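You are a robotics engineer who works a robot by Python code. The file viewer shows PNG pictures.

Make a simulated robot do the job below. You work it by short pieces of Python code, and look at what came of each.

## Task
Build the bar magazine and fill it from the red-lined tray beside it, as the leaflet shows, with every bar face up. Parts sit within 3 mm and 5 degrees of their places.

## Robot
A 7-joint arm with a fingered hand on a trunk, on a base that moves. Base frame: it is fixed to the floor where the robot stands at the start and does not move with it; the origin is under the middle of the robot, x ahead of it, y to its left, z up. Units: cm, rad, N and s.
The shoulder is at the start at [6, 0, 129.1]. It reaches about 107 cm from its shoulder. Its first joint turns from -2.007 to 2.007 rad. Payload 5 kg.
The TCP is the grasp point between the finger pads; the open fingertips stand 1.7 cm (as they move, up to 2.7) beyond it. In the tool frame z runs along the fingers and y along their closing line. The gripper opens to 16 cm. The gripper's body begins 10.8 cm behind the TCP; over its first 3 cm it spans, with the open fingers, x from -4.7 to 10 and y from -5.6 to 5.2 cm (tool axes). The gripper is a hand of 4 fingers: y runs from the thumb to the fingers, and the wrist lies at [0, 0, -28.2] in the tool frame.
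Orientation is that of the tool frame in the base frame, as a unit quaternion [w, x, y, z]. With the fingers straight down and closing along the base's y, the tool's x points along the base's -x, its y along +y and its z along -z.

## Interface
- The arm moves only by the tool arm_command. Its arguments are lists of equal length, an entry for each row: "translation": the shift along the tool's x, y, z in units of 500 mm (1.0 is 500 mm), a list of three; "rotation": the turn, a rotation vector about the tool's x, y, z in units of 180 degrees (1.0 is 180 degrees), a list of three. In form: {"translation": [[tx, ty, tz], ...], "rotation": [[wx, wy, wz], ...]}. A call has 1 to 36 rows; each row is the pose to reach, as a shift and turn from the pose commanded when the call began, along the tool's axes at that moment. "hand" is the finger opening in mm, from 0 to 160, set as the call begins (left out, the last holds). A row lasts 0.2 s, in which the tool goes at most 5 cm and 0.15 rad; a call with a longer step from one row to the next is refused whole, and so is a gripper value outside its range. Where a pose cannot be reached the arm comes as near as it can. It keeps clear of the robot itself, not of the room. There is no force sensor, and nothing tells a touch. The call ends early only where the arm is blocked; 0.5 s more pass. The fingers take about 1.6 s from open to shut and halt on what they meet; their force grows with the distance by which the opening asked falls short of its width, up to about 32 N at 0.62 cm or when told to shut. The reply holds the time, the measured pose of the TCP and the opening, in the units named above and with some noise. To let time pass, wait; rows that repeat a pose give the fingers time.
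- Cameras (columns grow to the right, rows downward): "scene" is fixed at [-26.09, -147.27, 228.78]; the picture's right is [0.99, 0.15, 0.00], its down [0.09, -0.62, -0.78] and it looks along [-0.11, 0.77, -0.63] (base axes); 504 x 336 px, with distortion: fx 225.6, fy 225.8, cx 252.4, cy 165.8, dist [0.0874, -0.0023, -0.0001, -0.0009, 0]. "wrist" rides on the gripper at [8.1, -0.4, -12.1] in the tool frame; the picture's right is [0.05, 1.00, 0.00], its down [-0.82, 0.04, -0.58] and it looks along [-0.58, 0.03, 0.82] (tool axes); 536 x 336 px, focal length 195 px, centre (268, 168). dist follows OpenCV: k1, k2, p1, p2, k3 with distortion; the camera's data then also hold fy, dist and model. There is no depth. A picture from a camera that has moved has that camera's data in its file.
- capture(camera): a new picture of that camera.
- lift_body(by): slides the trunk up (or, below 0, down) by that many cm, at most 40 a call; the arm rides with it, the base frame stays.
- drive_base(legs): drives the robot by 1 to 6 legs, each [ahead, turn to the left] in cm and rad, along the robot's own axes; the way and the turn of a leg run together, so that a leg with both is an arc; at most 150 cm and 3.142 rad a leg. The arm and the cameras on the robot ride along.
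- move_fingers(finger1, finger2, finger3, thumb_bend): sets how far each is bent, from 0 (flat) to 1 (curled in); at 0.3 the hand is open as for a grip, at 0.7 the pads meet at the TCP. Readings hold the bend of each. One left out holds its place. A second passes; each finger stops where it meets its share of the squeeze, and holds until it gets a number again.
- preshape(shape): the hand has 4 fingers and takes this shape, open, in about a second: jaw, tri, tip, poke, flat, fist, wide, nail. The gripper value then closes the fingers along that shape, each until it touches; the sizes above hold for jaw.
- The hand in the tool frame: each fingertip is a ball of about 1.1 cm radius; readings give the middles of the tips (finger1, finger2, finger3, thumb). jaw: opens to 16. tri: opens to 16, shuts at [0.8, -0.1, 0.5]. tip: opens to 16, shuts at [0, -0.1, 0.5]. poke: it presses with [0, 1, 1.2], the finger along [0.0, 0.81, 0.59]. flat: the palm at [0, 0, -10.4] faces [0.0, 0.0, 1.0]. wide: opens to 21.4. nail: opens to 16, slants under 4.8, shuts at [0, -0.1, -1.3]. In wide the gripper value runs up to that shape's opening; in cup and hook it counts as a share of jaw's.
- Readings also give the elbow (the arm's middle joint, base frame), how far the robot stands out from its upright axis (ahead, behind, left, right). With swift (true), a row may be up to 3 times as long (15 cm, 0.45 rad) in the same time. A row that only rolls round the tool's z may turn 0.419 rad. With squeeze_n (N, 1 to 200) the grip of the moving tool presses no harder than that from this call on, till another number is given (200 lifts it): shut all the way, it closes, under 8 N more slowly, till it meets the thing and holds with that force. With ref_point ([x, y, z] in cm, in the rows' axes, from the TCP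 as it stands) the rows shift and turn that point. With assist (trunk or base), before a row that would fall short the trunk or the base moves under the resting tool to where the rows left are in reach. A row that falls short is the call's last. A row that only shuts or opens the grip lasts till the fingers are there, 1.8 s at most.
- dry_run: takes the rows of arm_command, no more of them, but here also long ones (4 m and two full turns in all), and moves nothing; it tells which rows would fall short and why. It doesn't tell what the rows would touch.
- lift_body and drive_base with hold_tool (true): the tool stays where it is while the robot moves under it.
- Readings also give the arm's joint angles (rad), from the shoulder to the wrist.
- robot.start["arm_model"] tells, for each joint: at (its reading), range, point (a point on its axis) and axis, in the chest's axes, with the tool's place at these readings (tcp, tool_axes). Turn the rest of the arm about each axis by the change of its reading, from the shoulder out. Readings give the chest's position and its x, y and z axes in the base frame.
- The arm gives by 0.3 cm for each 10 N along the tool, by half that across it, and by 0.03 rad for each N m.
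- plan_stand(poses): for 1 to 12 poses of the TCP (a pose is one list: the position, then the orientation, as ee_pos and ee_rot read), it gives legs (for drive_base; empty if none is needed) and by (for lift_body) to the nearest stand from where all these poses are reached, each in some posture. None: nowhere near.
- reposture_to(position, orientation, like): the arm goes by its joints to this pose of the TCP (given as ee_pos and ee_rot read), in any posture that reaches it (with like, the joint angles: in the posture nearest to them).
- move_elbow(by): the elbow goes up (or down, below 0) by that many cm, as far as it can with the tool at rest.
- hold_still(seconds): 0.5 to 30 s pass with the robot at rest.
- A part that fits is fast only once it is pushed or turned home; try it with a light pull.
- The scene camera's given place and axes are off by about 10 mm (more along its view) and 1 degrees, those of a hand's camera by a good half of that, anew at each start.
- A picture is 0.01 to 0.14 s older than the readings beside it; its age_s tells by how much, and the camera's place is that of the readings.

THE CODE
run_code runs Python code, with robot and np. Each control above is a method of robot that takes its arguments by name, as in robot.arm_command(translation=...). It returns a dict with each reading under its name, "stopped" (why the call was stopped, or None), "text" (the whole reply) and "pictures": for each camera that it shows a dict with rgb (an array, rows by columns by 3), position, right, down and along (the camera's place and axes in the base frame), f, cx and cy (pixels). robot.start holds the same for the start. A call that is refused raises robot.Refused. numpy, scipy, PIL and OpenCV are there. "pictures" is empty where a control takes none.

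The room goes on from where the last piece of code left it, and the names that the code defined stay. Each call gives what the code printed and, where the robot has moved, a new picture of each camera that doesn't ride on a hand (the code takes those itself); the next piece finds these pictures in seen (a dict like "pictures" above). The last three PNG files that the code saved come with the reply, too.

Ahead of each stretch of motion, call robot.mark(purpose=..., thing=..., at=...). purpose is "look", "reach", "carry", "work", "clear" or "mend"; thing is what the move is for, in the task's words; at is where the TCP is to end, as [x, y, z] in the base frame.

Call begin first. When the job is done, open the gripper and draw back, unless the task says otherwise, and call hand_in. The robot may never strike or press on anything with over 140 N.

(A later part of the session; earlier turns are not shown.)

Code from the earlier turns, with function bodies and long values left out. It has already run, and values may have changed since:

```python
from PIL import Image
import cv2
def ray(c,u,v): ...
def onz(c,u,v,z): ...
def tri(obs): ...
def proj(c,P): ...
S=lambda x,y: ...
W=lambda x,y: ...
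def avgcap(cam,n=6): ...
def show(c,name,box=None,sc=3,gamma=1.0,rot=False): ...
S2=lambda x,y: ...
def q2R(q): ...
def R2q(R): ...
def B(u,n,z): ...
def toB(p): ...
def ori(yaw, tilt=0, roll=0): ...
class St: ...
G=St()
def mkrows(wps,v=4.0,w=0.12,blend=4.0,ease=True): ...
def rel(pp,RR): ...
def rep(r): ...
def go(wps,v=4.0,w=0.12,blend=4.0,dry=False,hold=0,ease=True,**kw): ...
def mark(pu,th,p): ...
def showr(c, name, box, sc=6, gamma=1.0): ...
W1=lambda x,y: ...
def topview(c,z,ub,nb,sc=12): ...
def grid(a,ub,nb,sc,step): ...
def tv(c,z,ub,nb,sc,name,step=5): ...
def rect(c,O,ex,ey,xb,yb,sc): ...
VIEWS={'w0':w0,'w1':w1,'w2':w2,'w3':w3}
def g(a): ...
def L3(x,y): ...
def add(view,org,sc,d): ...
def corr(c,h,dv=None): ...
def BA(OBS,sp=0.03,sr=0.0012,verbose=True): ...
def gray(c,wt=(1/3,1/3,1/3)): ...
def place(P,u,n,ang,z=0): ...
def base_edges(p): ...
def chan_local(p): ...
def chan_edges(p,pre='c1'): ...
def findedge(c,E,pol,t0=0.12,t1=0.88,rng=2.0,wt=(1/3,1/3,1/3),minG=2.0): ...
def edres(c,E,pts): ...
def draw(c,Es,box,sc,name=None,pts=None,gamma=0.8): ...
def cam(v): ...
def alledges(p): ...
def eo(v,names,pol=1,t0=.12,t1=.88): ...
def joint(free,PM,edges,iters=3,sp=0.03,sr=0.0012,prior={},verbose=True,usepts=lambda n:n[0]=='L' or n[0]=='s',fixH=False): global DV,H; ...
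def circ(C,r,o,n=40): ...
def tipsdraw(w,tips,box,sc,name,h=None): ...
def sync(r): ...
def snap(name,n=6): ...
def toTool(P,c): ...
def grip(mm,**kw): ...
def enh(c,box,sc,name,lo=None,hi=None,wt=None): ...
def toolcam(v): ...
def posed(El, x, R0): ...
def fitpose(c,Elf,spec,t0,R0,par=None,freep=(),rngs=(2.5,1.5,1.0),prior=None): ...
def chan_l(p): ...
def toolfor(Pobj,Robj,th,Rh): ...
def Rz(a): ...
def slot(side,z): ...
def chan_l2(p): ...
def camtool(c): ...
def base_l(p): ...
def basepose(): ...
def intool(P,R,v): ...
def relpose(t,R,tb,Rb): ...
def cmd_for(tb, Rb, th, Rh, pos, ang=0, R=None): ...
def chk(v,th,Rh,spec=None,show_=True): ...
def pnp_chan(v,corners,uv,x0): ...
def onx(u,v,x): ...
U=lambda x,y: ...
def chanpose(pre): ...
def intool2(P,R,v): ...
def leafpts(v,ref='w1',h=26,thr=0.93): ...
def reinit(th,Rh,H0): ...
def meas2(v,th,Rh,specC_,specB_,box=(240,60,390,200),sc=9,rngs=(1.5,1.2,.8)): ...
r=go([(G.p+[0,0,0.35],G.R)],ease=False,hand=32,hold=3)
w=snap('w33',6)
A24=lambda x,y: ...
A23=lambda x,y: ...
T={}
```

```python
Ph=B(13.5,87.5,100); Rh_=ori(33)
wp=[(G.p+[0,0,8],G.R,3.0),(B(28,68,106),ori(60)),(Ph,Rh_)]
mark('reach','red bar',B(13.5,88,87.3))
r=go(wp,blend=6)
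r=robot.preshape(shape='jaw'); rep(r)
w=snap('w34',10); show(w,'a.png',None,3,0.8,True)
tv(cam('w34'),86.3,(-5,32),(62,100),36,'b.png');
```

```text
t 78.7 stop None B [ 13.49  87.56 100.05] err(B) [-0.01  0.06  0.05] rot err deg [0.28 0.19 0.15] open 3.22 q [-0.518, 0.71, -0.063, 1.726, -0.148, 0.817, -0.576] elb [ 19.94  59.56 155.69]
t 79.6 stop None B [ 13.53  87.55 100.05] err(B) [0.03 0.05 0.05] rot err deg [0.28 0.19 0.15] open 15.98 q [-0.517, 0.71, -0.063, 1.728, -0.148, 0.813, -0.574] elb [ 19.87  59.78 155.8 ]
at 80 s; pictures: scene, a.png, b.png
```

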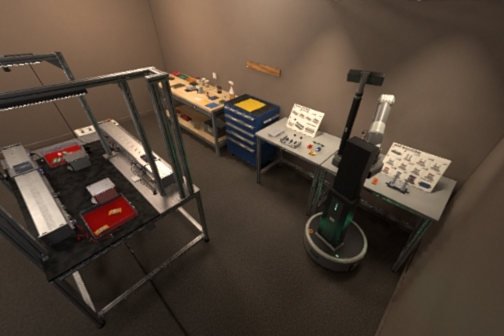

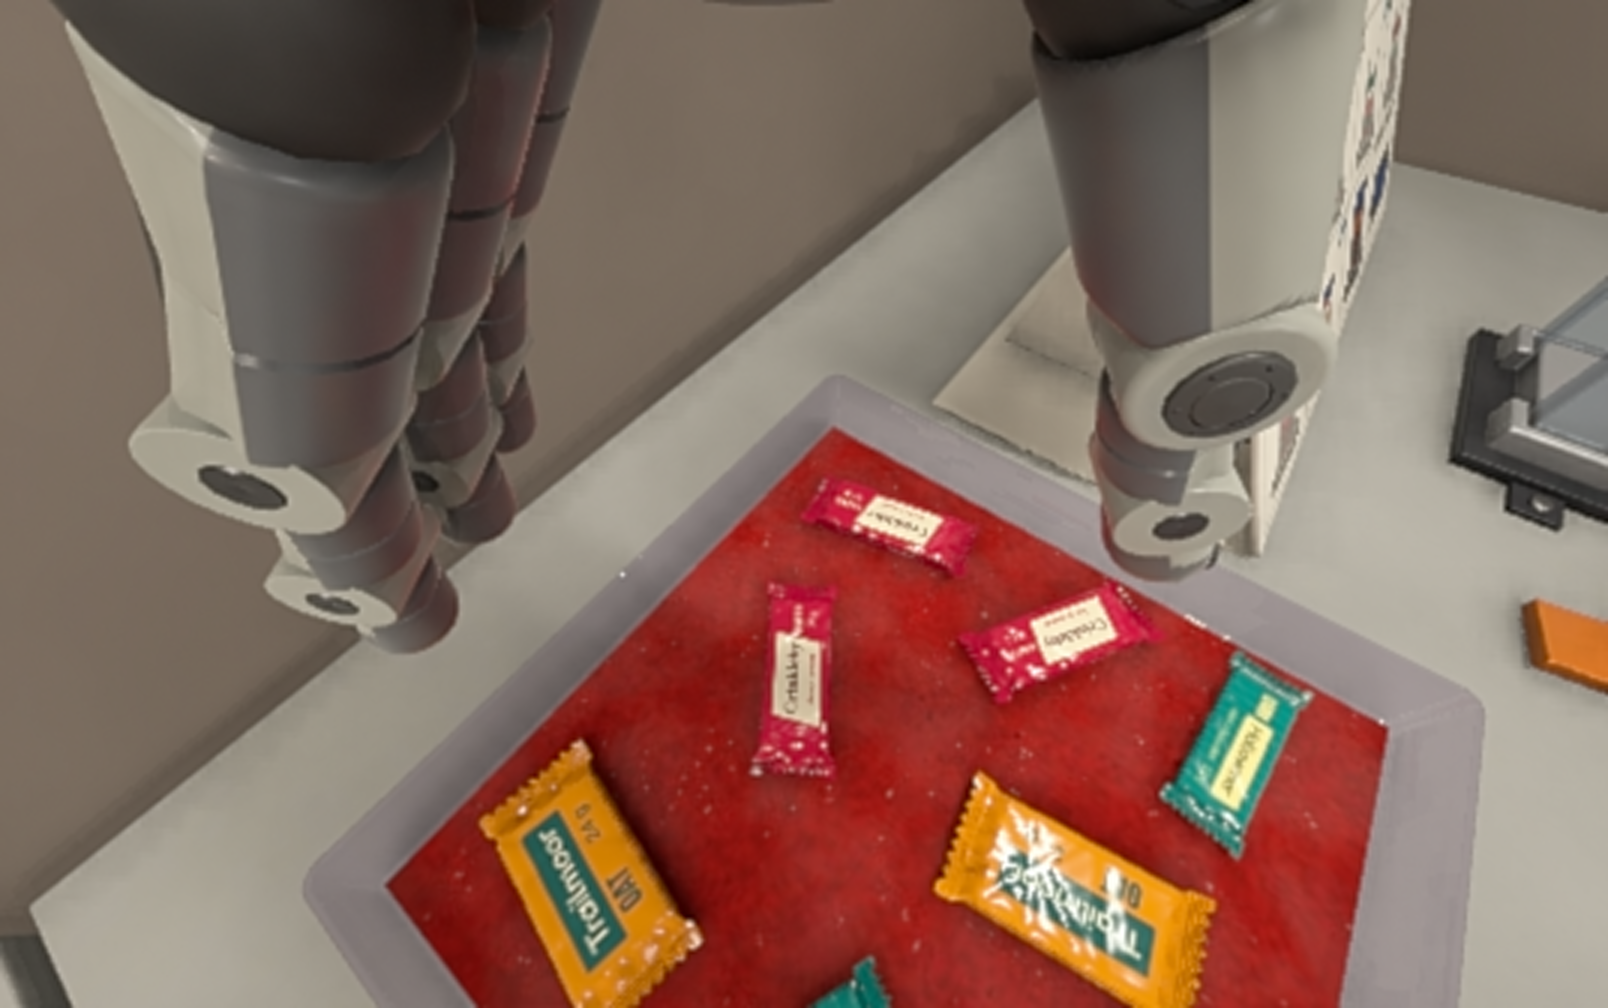

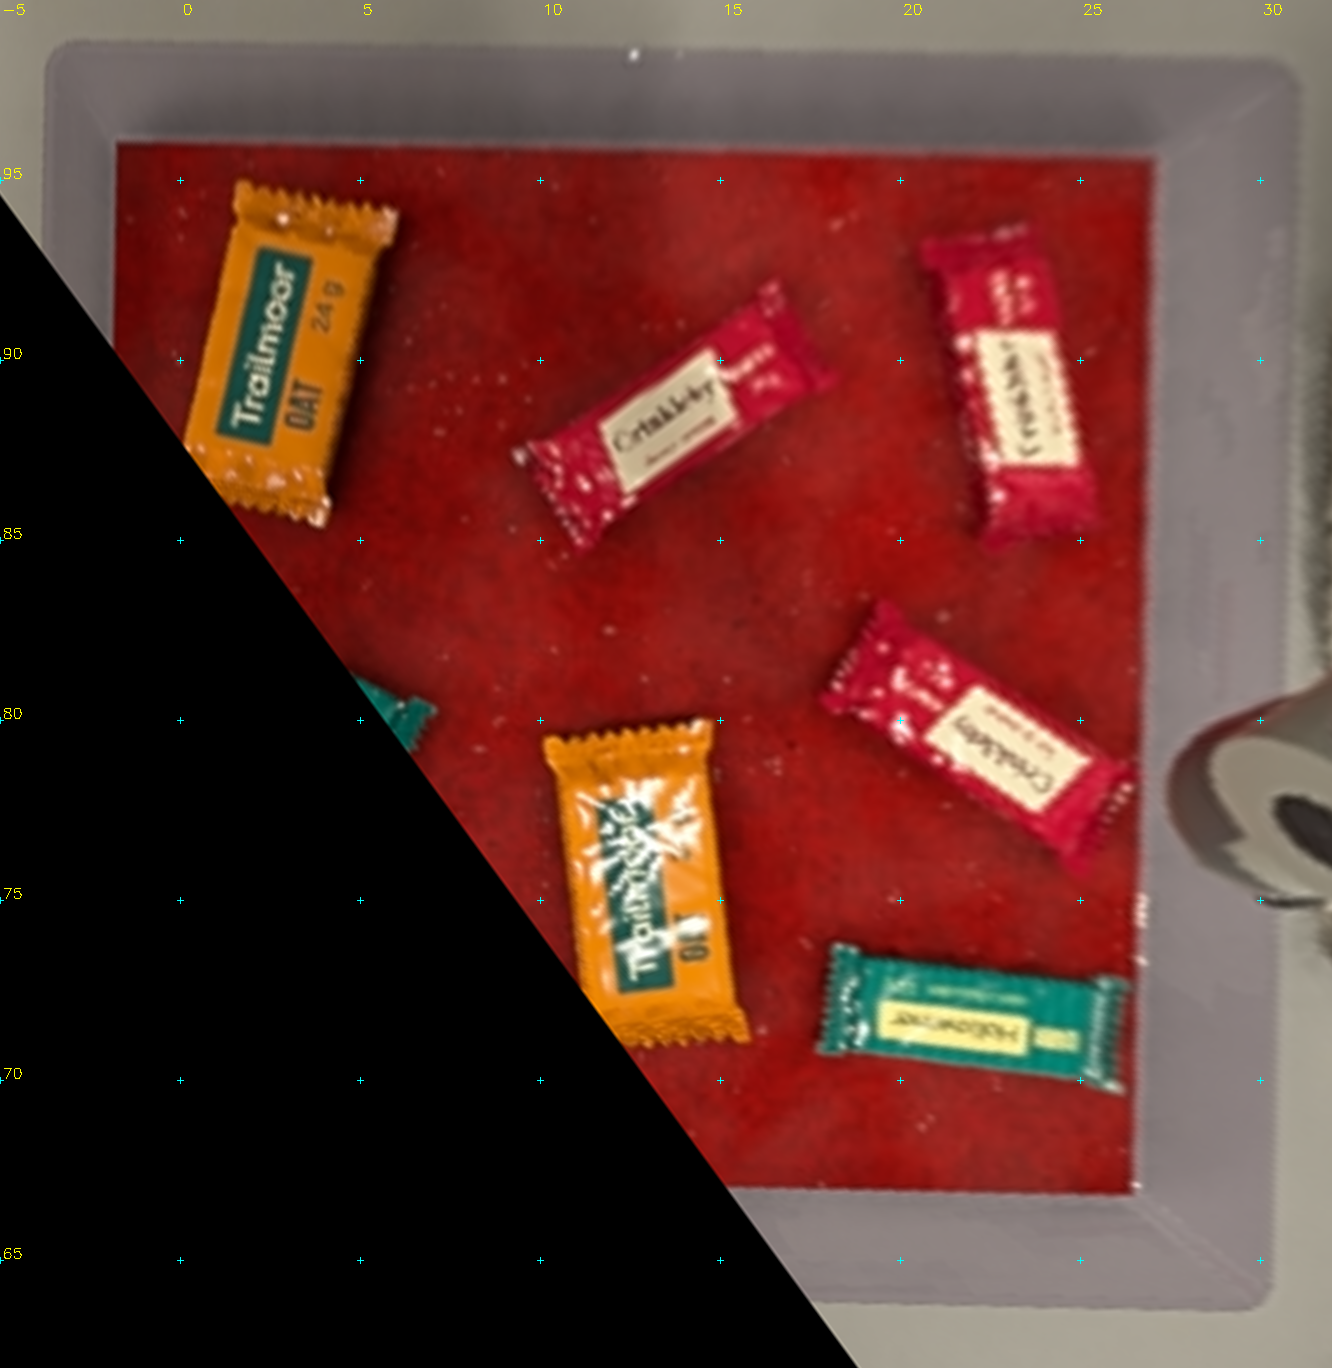

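```python
def heightscan(u,n,views,hw=2.2,zs=np.arange(85,89,0.05)):
    c0=cam(views[0]); px=proj(c0,B(u,n,86.3))[0]; best=[]
    for z in zs:
        p=toB(onz(c0,px[0],px[1],z)); ims=[cv2.GaussianBlur(topview(cam(v),z,(p[0]-hw,p[0]+hw-1e-6),(p[1]-hw+1e-6,p[1]+hw),10)[...,1],(0,0),1.2)[:43,:43] for v in views]
        best.append([np.corrcoef(ims[0].ravel(),a.ravel())[0,1] for a in ims[1:]])
    best=np.array(best); zz=zs[best.argmax(0)]; z=np.median(zz)
    return zz,best.max(0),toB(onz(c0,px[0],px[1],z))
for nm,u,n,vs in [('Rb',13.6,88.3,['w34','w23','w24','w0','w25']),('Rc',23.4,89,['w34','w23','w24']),('Ra',23,79.2,['w34','w23','w24','w1']),('Ga',21.6,71.3,['w34','w23','w24','w1'])]:
    print(nm,*heightscan(u,n,vs))
TV=lambda x,y:(cam('w34'),*proj(cam('w34'),B(-5+x/36,100-y/36,86.3))[0])
for n,obs in [('linerBR',[TV(1157,159),A24(953,143),A23(940,160)]),('linerBL',[TV(116,143),A23(130,307)]),('linerFR',[TV(1133,1194),A24(1397,830)]),
  ('Ga1',[TV(833,942),A24(978,715),A23(918,657)]),('Ga2',[TV(817,1052),A24(1013,828),A23(943,750)]),('Ga3',[TV(1122,1092),A24(1302,735),A23(1235,697)]),
  ('Rb1',[TV(512,453),A24(540,460),A23(502,398)]),('Rb2',[TV(583,552),A24(622,508),A23(575,452)]),('Rb3',[TV(840,378),A24(787,326),A23(757,305)]),('Ra2',[TV(820,705),A24(868,537),A23(822,490)])]:
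    p,e=tri(obs); print(n,toB(p),e)
# wall top: outer edges in several views
for z in (89.5,90,90.5):
    print(z,'back',toB(onz(*TV(630,48),z)),toB(onz(*A23(545,126),z)),toB(onz(*A24(680,122),z)),'front',toB(onz(*TV(1050,1306),z)),toB(onz(*A23(830,855),z)),'right',toB(onz(*TV(1286,600),z)),toB(onz(*A24(1200,410),z)))
```

```text
Rb [87.15 86.85 86.8  87.15] [0.95 0.97 0.94 0.93] [13.41 88.14 87.  ]
Rc [87.15 86.9 ] [0.95 0.96] [22.93 88.82 87.02]
Ra [87.   86.8  86.95] [0.97 0.96 0.91] [22.59 79.28 86.95]
Ga [86.45 86.2  86.3 ] [0.98 0.97 0.95] [21.6 71.3 86.3]
linerBR [27.35 95.68 86.02] [0.04, 0.14, 0.11]
linerBL [-1.91 96.14 86.13] [0.08, 0.08]
linerFR [26.95 66.47 85.7 ] [0.02, 0.02]
Ga1 [18.18 73.8  86.22] [0.01, 0.04, 0.05]
Ga2 [17.74 70.64 86.06] [0.06, 0.12, 0.06]
Ga3 [25.97 69.7  86.42] [0.1, 0.13, 0.04]
Rb1 [ 9.24 87.36 86.42] [0.05, 0.21, 0.17]
Rb2 [11.08 84.65 86.17] [0.13, 0.13, 0.22]
Rb3 [18.34 89.46 86.3 ] [0.04, 0.16, 0.13]
Ra2 [17.6  80.39 86.55] [0.08, 0.16, 0.09]
89.5 back [11.77 96.67 89.5 ] [13.09 97.04 89.5 ] [17.49 96.71 89.5 ] front [22.   66.06 89.5 ] [12.98 66.49 89.5 ] right [27.74 83.24 89.5 ] [27.36 78.51 89.5 ]
90 back [11.66 96.36 90.  ] [12.97 96.27 90.  ] [17.38 96.11 90.  ] front [21.66 66.42 90.  ] [12.86 66.21 90.  ] right [27.27 83.22 90.  ] [27.09 78.21 90.  ]
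90.5 back [11.55 96.05 90.5 ] [12.85 95.5  90.5 ] [17.27 95.51 90.5 ] front [21.32 66.79 90.5 ] [12.75 65.92 90.5 ] right [26.81 83.21 90.5 ] [26.82 77.9  90.5 ]
at 80 s; pictures: none, as the robot has not moved
```

```python
ZL=85.7
def barcorners(L,Wd): return np.array([[-L/2,-Wd/2,0],[-L/2,Wd/2,0],[L/2,Wd/2,0],[L/2,-Wd/2,0]])
def poly(P): return [np.array([P[i],P[(i+1)%len(P)]]) for i in range(len(P))]
bu,bn,ba=13.8,88.42,33.5
Pg=B(bu,bn,87.3); Rg=ori(ba)
r=go([(Pg+[0,0,5.7],Rg)],v=1.4,hand=53); print(r['fingertips'],r['bend'])
w=snap('w35',8)
a=tv(cam('w35'),86.35,(6,22),(81,96),60,None,1)
for e in poly(toB(place(barcorners(8.74,3.28),bu,bn,ba))): cv2.line(a,*[(int((p[0]-6)*60),int((96-p[1])*60)) for p in e],(0,255,0),1)
Image.fromarray(a).save('a.png'); print(toB(camtool(w)[0]))
```

```text
t 81.5 stop None B [13.85 88.38 92.83] err(B) [ 0.05 -0.04 -0.17] rot err deg [ 0.06 -0.09  0.22] open 6.11 q [-0.494, 0.859, -0.047, 1.679, -0.119, 0.7, -0.559] elb [ 19.31  63.4  151.08]
[[2.99, 3.86, 0.63], [0.05, 3.77, 0.73], [-3.03, 3.76, 0.69], [-0.07, -4.66, 0.39]] [0.56, 0.56, 0.56, 0.53]
[13.9  88.39 93.14]
at 82 s; pictures: scene, a.png
```

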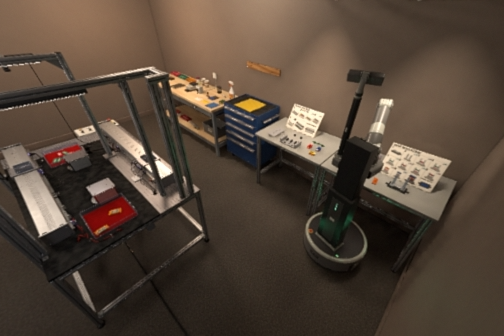

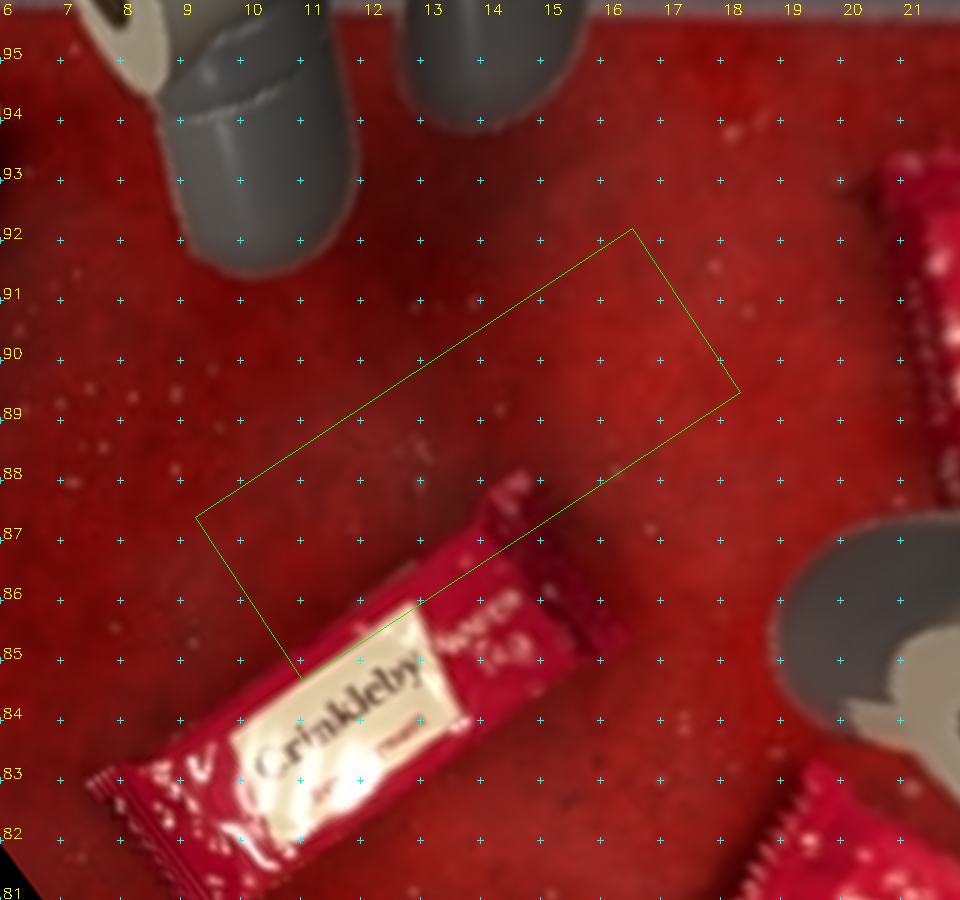

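```python
w=snap('w35',8); show(w,'b.png',None,3,0.8,True)
tv(cam('w35'),86.35,(0,30),(70,98),42,'a.png',2);
```

```text
at 82 s; pictures: b.png, a.png
```

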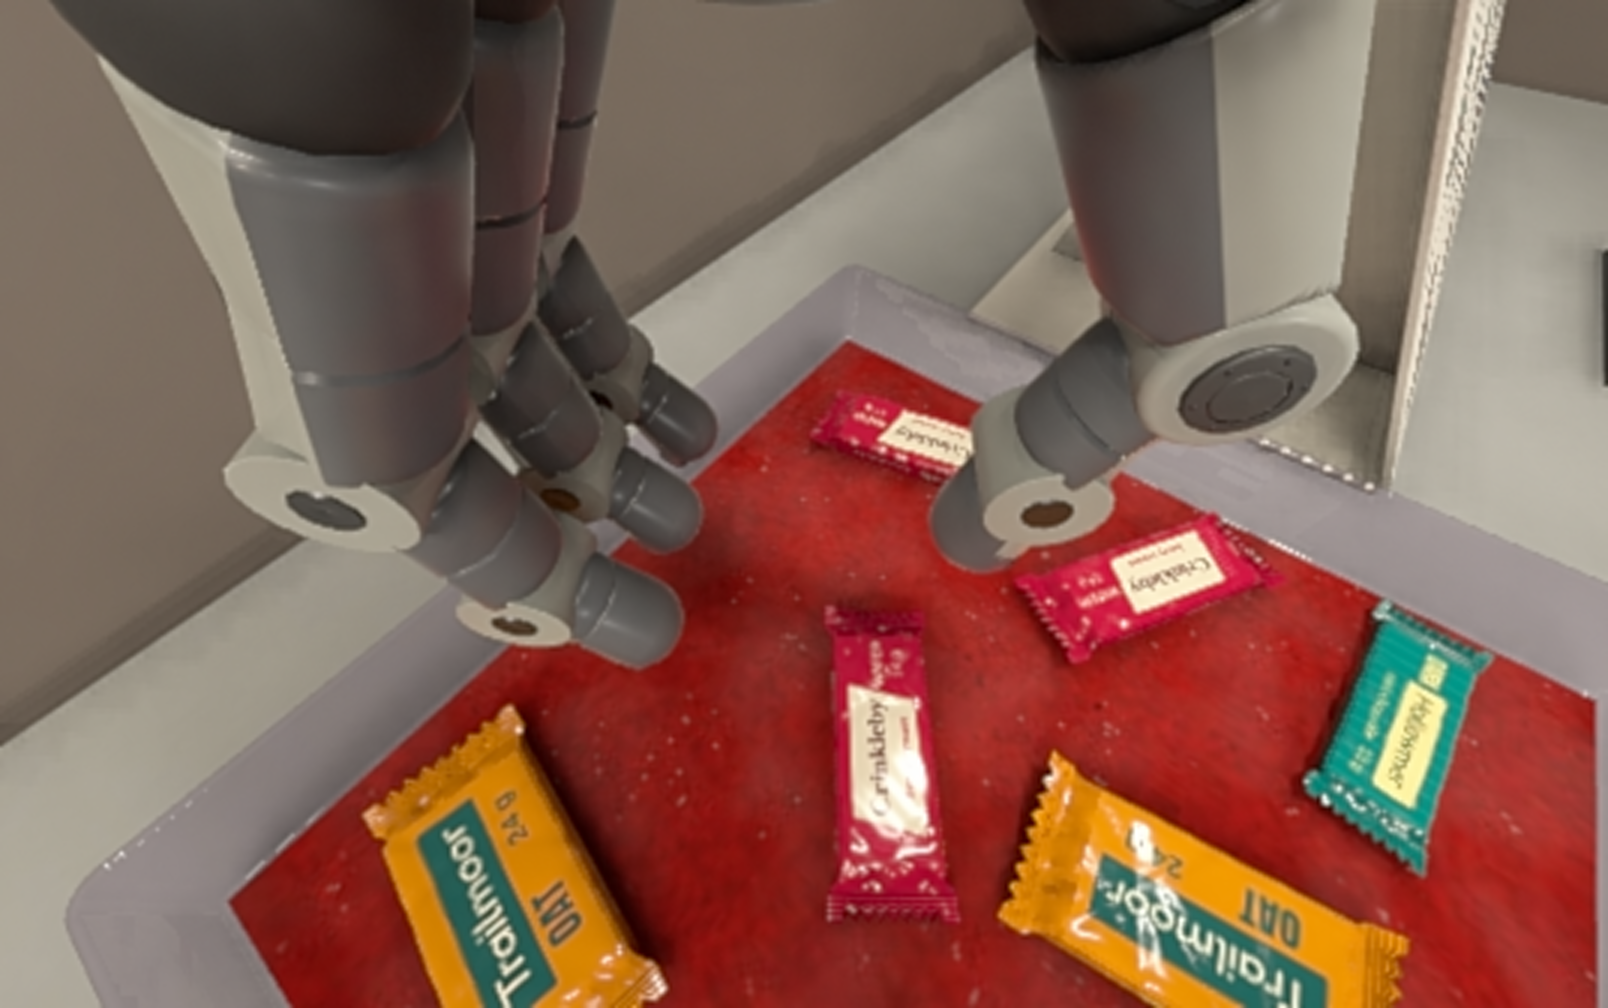

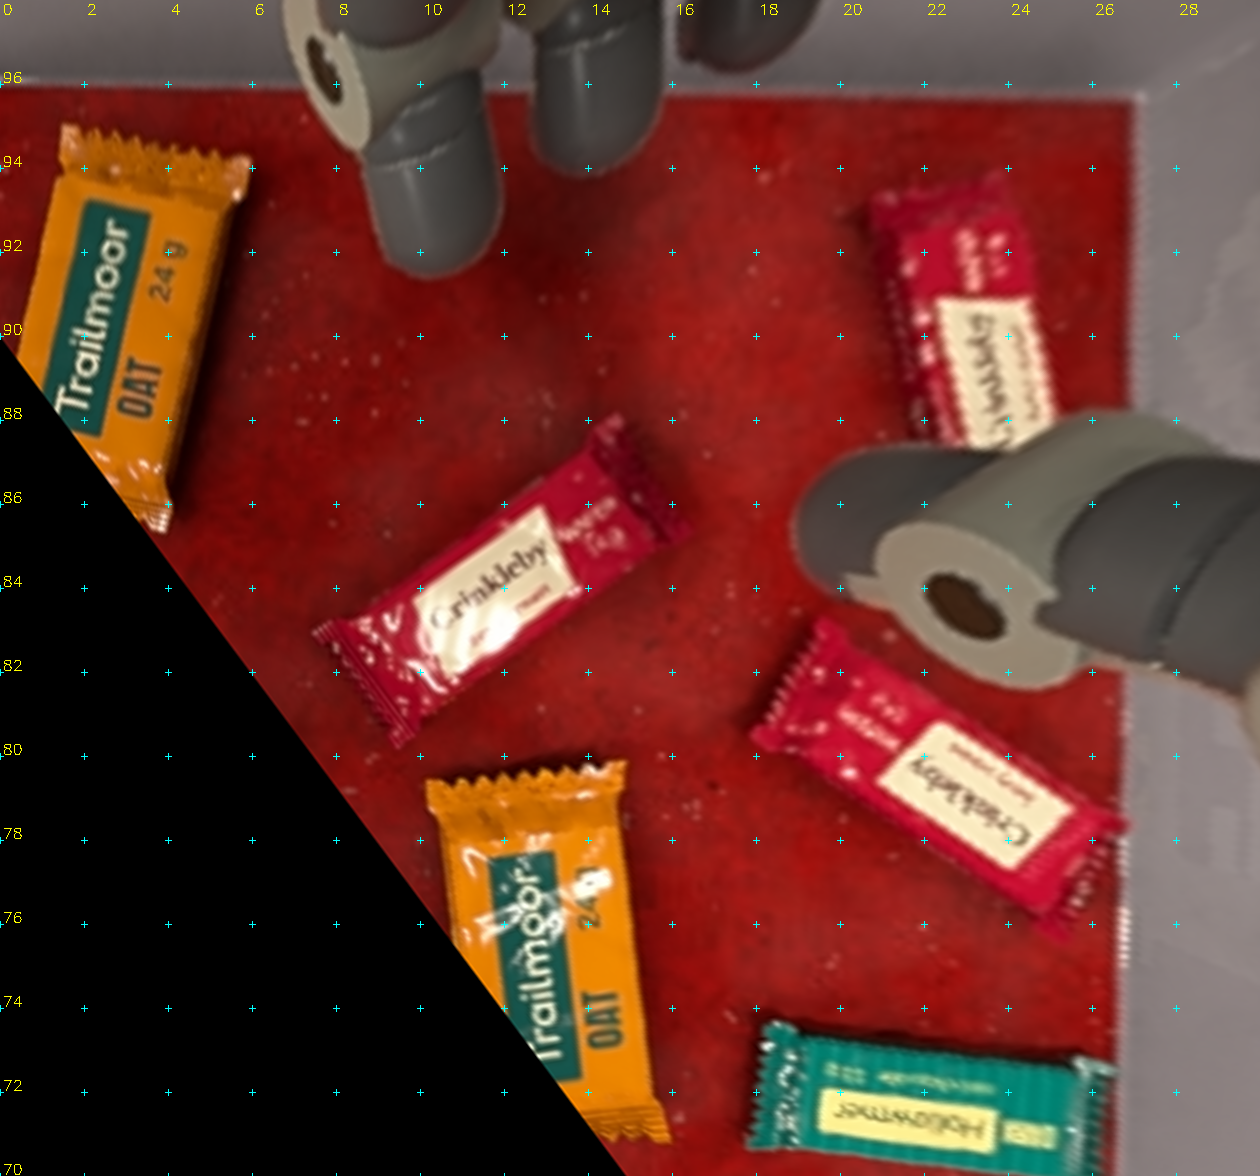

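```python
bu,bn,ba=12.03,84.19,36.1
Pg=place([0,0.3,0],bu,bn,ba,87.3); Rg=ori(ba)
mark('reach','red bar',Pg)
r=go([(Pg+[0,0,2.8],Rg),(Pg,Rg,1.0)],v=2.0,blend=1.5); print(r['fingertips'],r['bend'])
w=snap('w36',8); print(toB(camtool(w)[0]))
draw(cam('w36'),poly(place(barcorners(8.8,3.3),bu,bn,ba,86.35)),(170,60,400,260),6,'a.png');
```

```text
t 83.5 stop None B [11.92 84.6  87.48] err(B) [0.07 0.17 0.18] rot err deg [ 0.07 -0.09  0.03] open 5.39 q [-0.534, 0.927, -0.028, 1.752, -0.089, 0.538, -0.497] elb [ 17.63  64.2  149.18]
[[2.98, 3.72, 0.61], [-0.03, 3.77, 0.59], [-3.0, 3.6, 0.65], [0.02, -3.88, 0.45]] [0.57, 0.57, 0.57, 0.56]
[11.94 84.63 87.58]
at 83 s; pictures: scene, a.png
```

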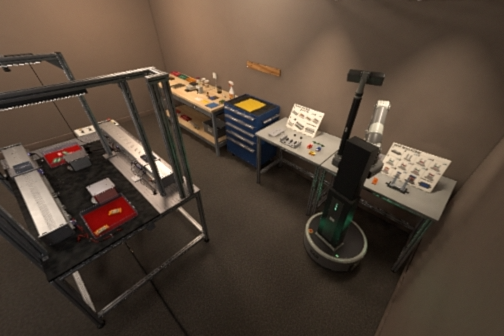

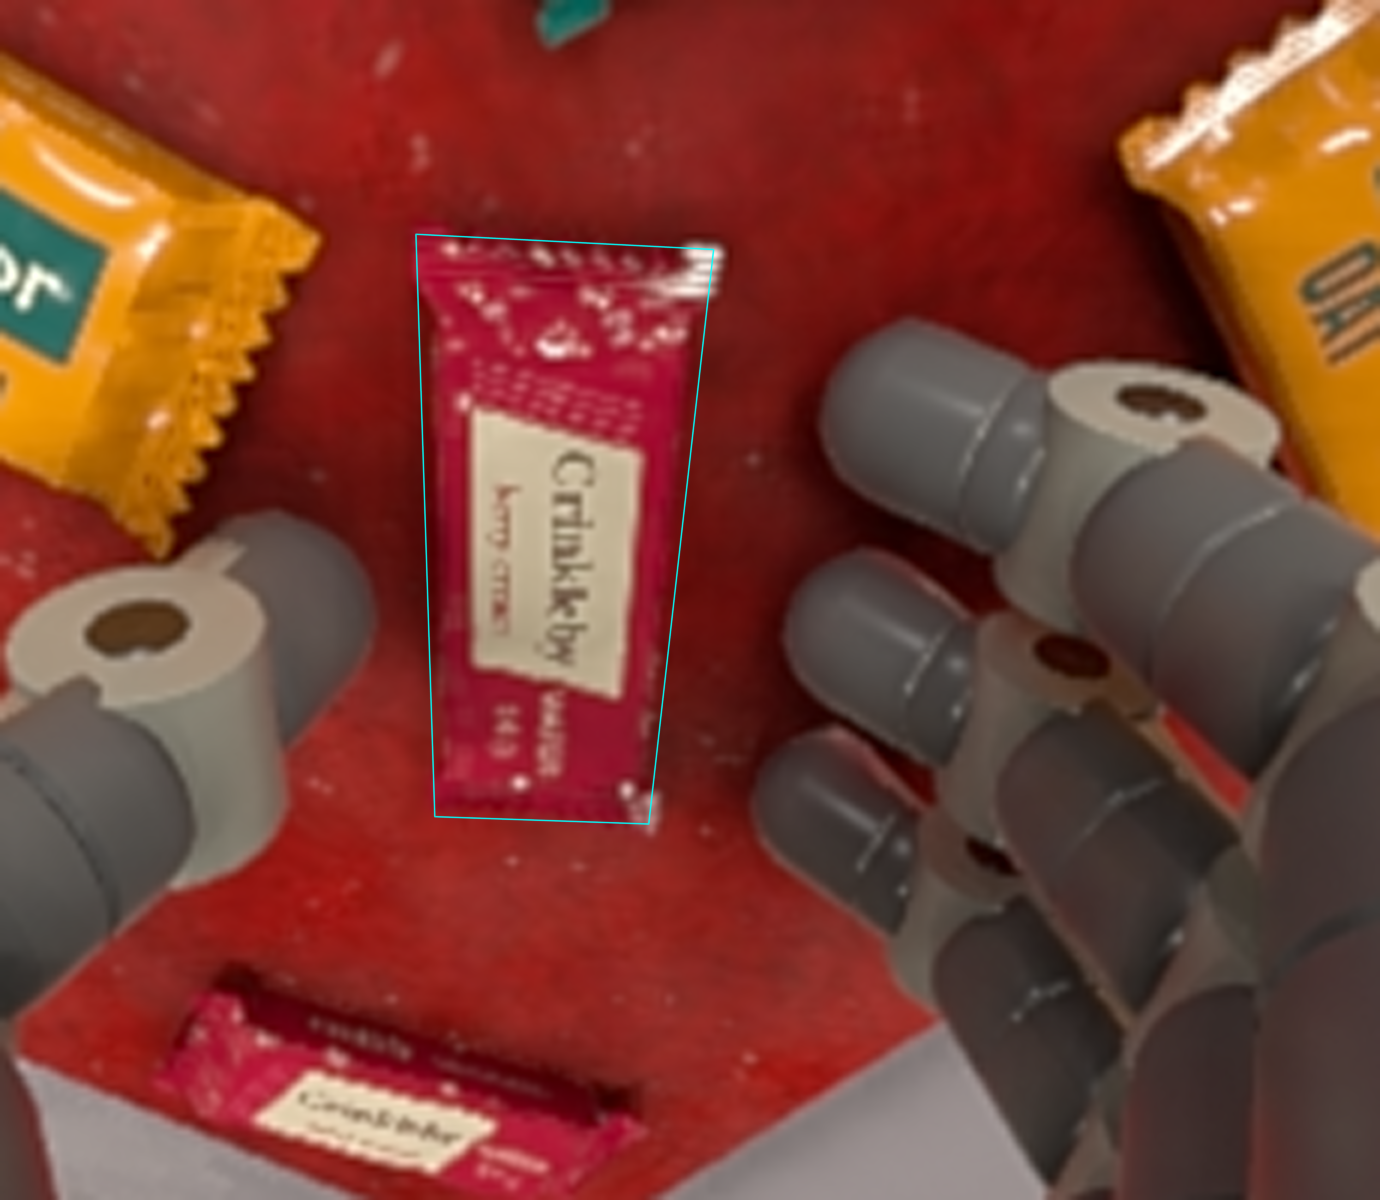

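```python
r=go([(G.p+[0,0,0.2],G.R)],squeeze_n=10)
r=robot.move_fingers(finger2=0.72,thumb_bend=0.72); rep(r); print(r['fingertips'],r['bend'])
w=snap('w37',4); show(w,'a.png',(170,60,400,260),6)
```

```text
t 84.2 stop None B [11.77 84.45 87.46] err(B) [-0.09  0.02 -0.04] rot err deg [ 0.25  0.04 -0.08] open 5.32 q [-0.534, 0.923, -0.026, 1.756, -0.087, 0.534, -0.496] elb [ 17.64  64.42 149.16]
t 85.4 stop None B [11.82 84.5  87.64] err(B) [-0.03  0.07  0.14] rot err deg [-0.47 -0.33  0.03] open 5.76 q [-0.539, 0.922, -0.03, 1.754, -0.093, 0.55, -0.497] elb [ 17.71  64.11 149.  ]
[[2.99, 3.71, 0.7], [0.02, 2.81, 0.77], [-2.98, 3.68, 0.65], [0.06, -2.88, 0.7]] [0.57, 0.61, 0.57, 0.64]
at 85 s; pictures: scene, a.png
```

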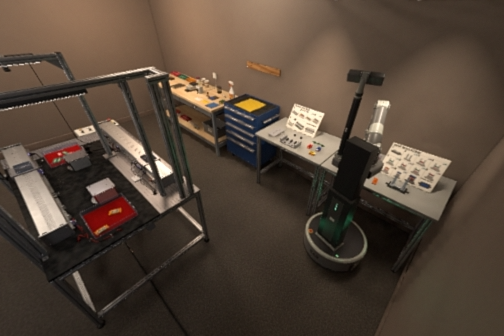

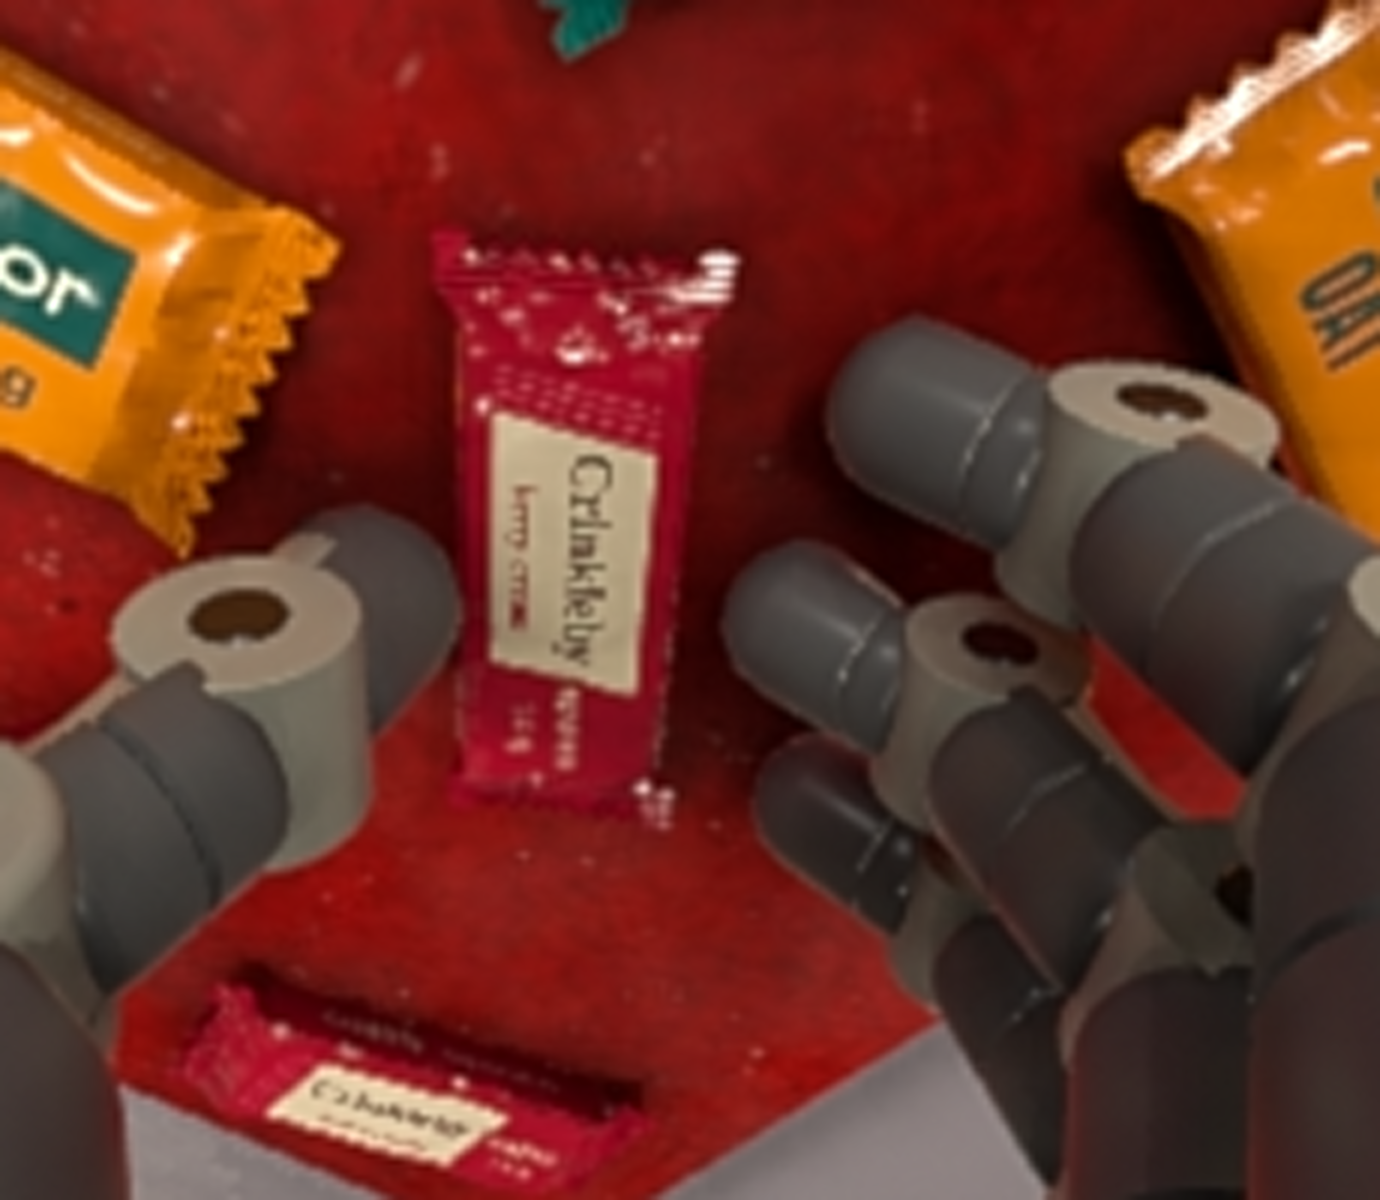

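```python
r=go([(G.p+[0,0,0.22],G.R)],hold=2); print(r['fingertips'],r['bend'])
w=snap('w37',4); show(w,'a.png',(170,60,400,260),6)
```

```text
t 86.0 stop None B [11.83 84.5  87.65] err(B) [-0.03  0.06 -0.07] rot err deg [-0.35 -0.11  0.03] open 5.76 q [-0.539, 0.922, -0.031, 1.752, -0.093, 0.552, -0.497] elb [ 17.27  63.75 149.2 ]
[[2.99, 3.71, 0.7], [-0.02, 2.84, 0.76], [-2.98, 3.68, 0.65], [0.06, -2.88, 0.7]] [0.57, 0.61, 0.57, 0.64]
at 86 s; pictures: scene, a.png
```

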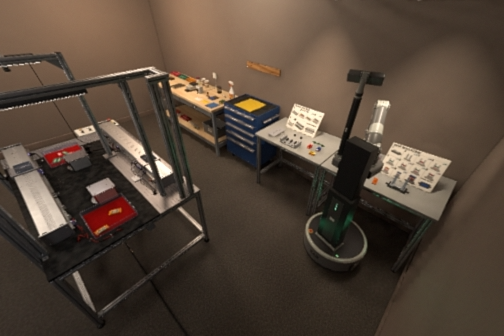

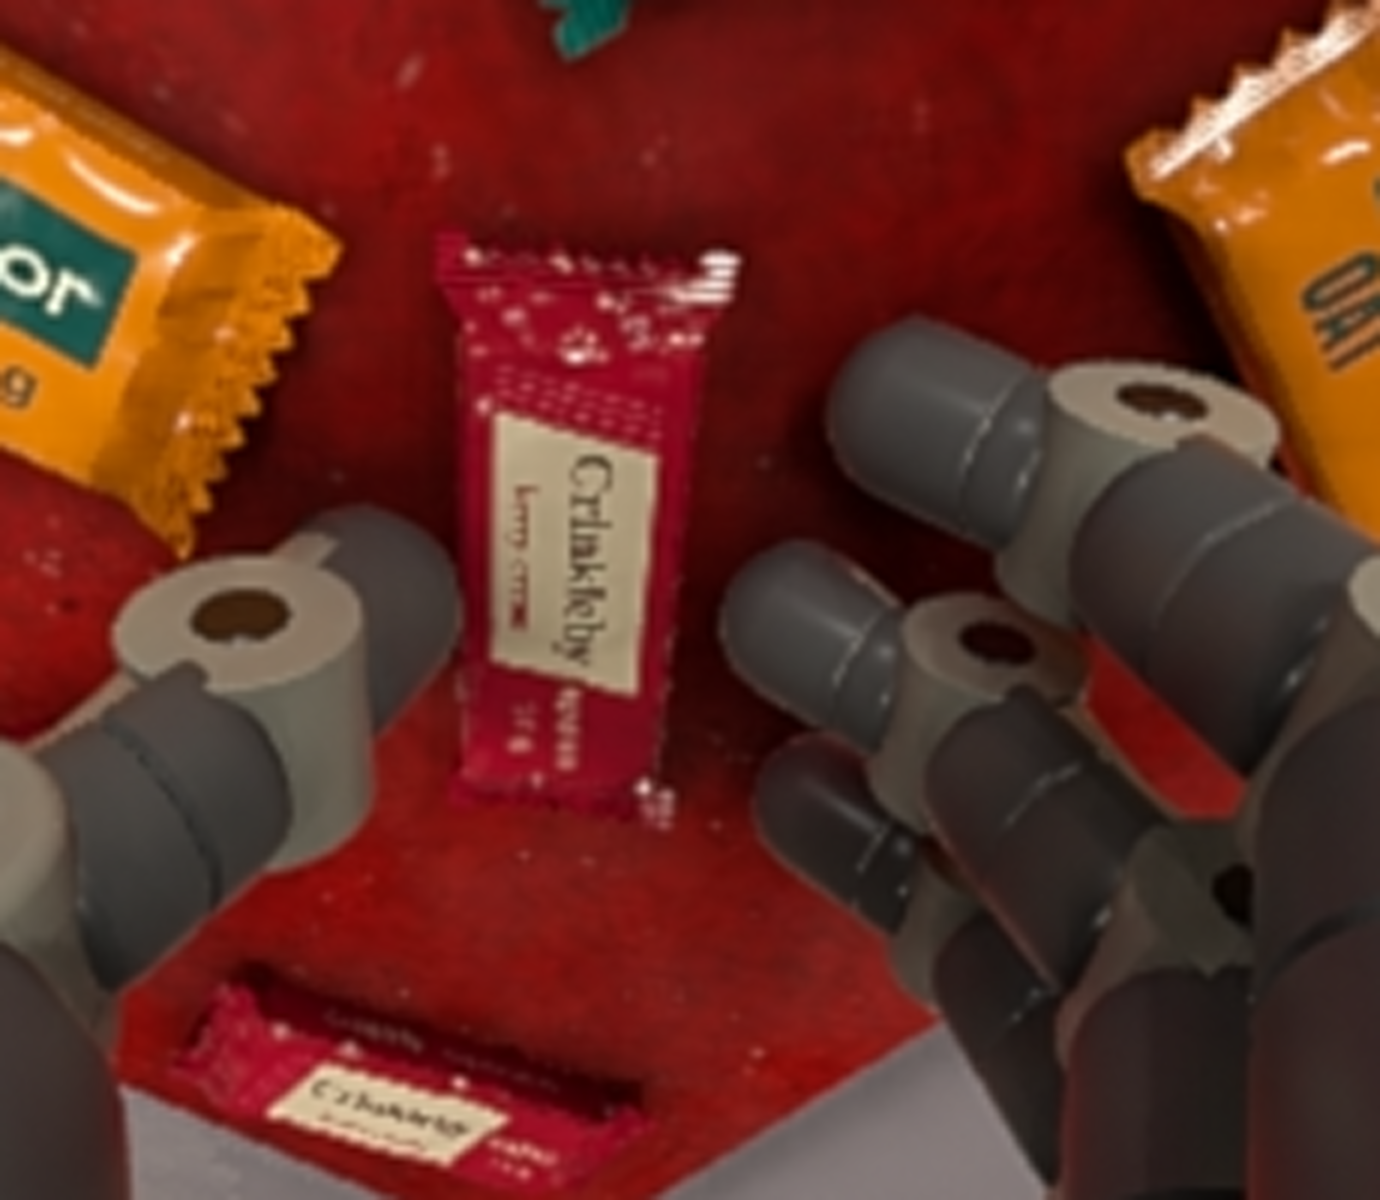

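```python
r=robot.move_fingers(finger2=0.72,thumb_bend=0.72); rep(r); print(r['fingertips'],r['bend'])
w=snap('w37',4); show(w,'a.png',(170,60,400,260),6)
```

```text
t 87.3 stop None B [11.71 84.59 87.64] err(B) [-0.14  0.15 -0.08] rot err deg [ 0.16 -0.03  0.03] open 4.96 q [-0.536, 0.92, -0.028, 1.758, -0.087, 0.538, -0.496] elb [ 17.54  64.2  149.36]
[[2.99, 3.71, 0.7], [0.07, 2.74, 0.78], [-2.98, 3.68, 0.65], [0.02, -1.97, 0.42]] [0.57, 0.61, 0.57, 0.66]
at 87 s; pictures: scene, a.png
```

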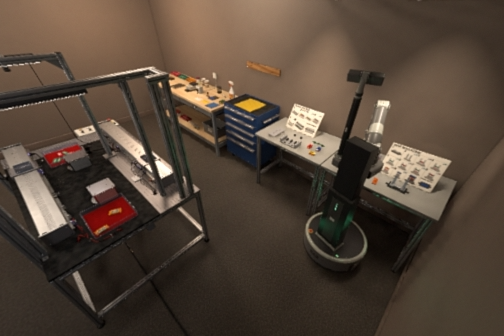

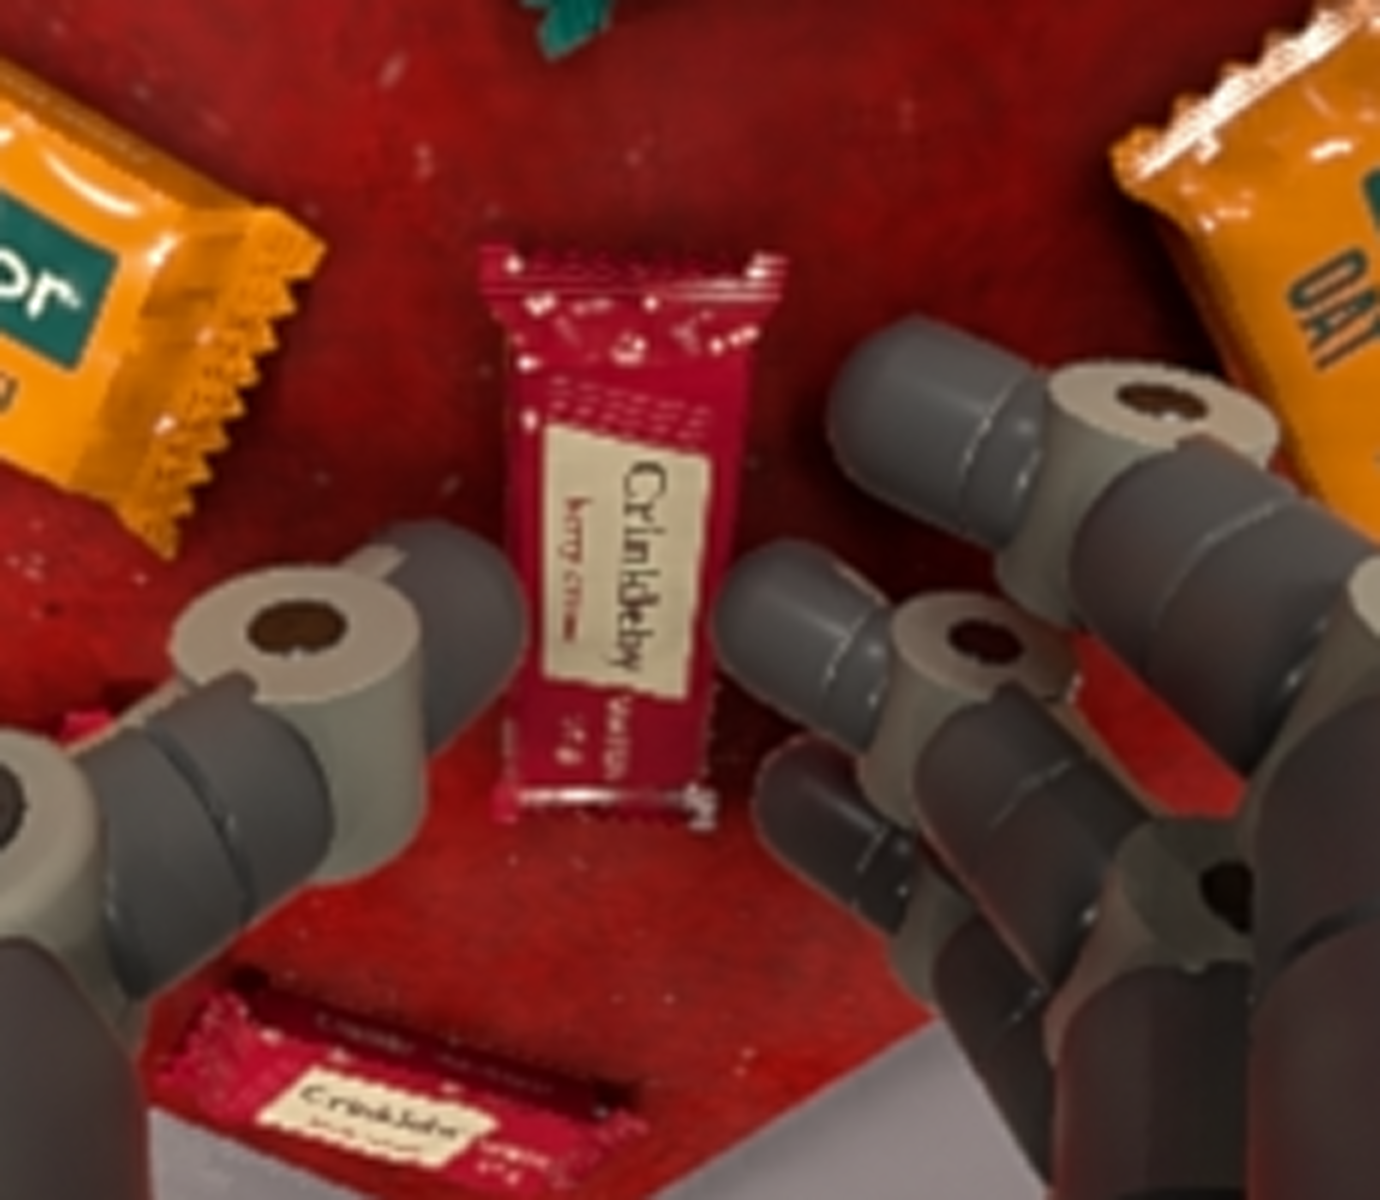

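```python
mark('carry','red bar',B(53.3,61.1,89.7))
r=go([(G.p+[0,0,1.6],G.R,0.8),(G.p+[0,0,6],G.R,2.0)],blend=0); print(r['fingertips'],r['bend'])
w=snap('w38',4); show(w,'a.png',(170,60,400,260),6)
```

```text
t 88.8 stop None B [11.73 84.38 93.58] err(B) [-0.12 -0.05 -0.14] rot err deg [ 0.23 -0.12  0.03] open 4.26 q [-0.539, 0.792, -0.031, 1.799, -0.12, 0.635, -0.517] elb [ 18.61  61.29 153.09]
[[2.99, 3.71, 0.7], [-0.01, 1.95, 0.69], [-2.98, 3.68, 0.65], [-0.01, -1.23, 0.07]] [0.57, 0.65, 0.57, 0.68]
at 89 s; pictures: scene, a.png
```

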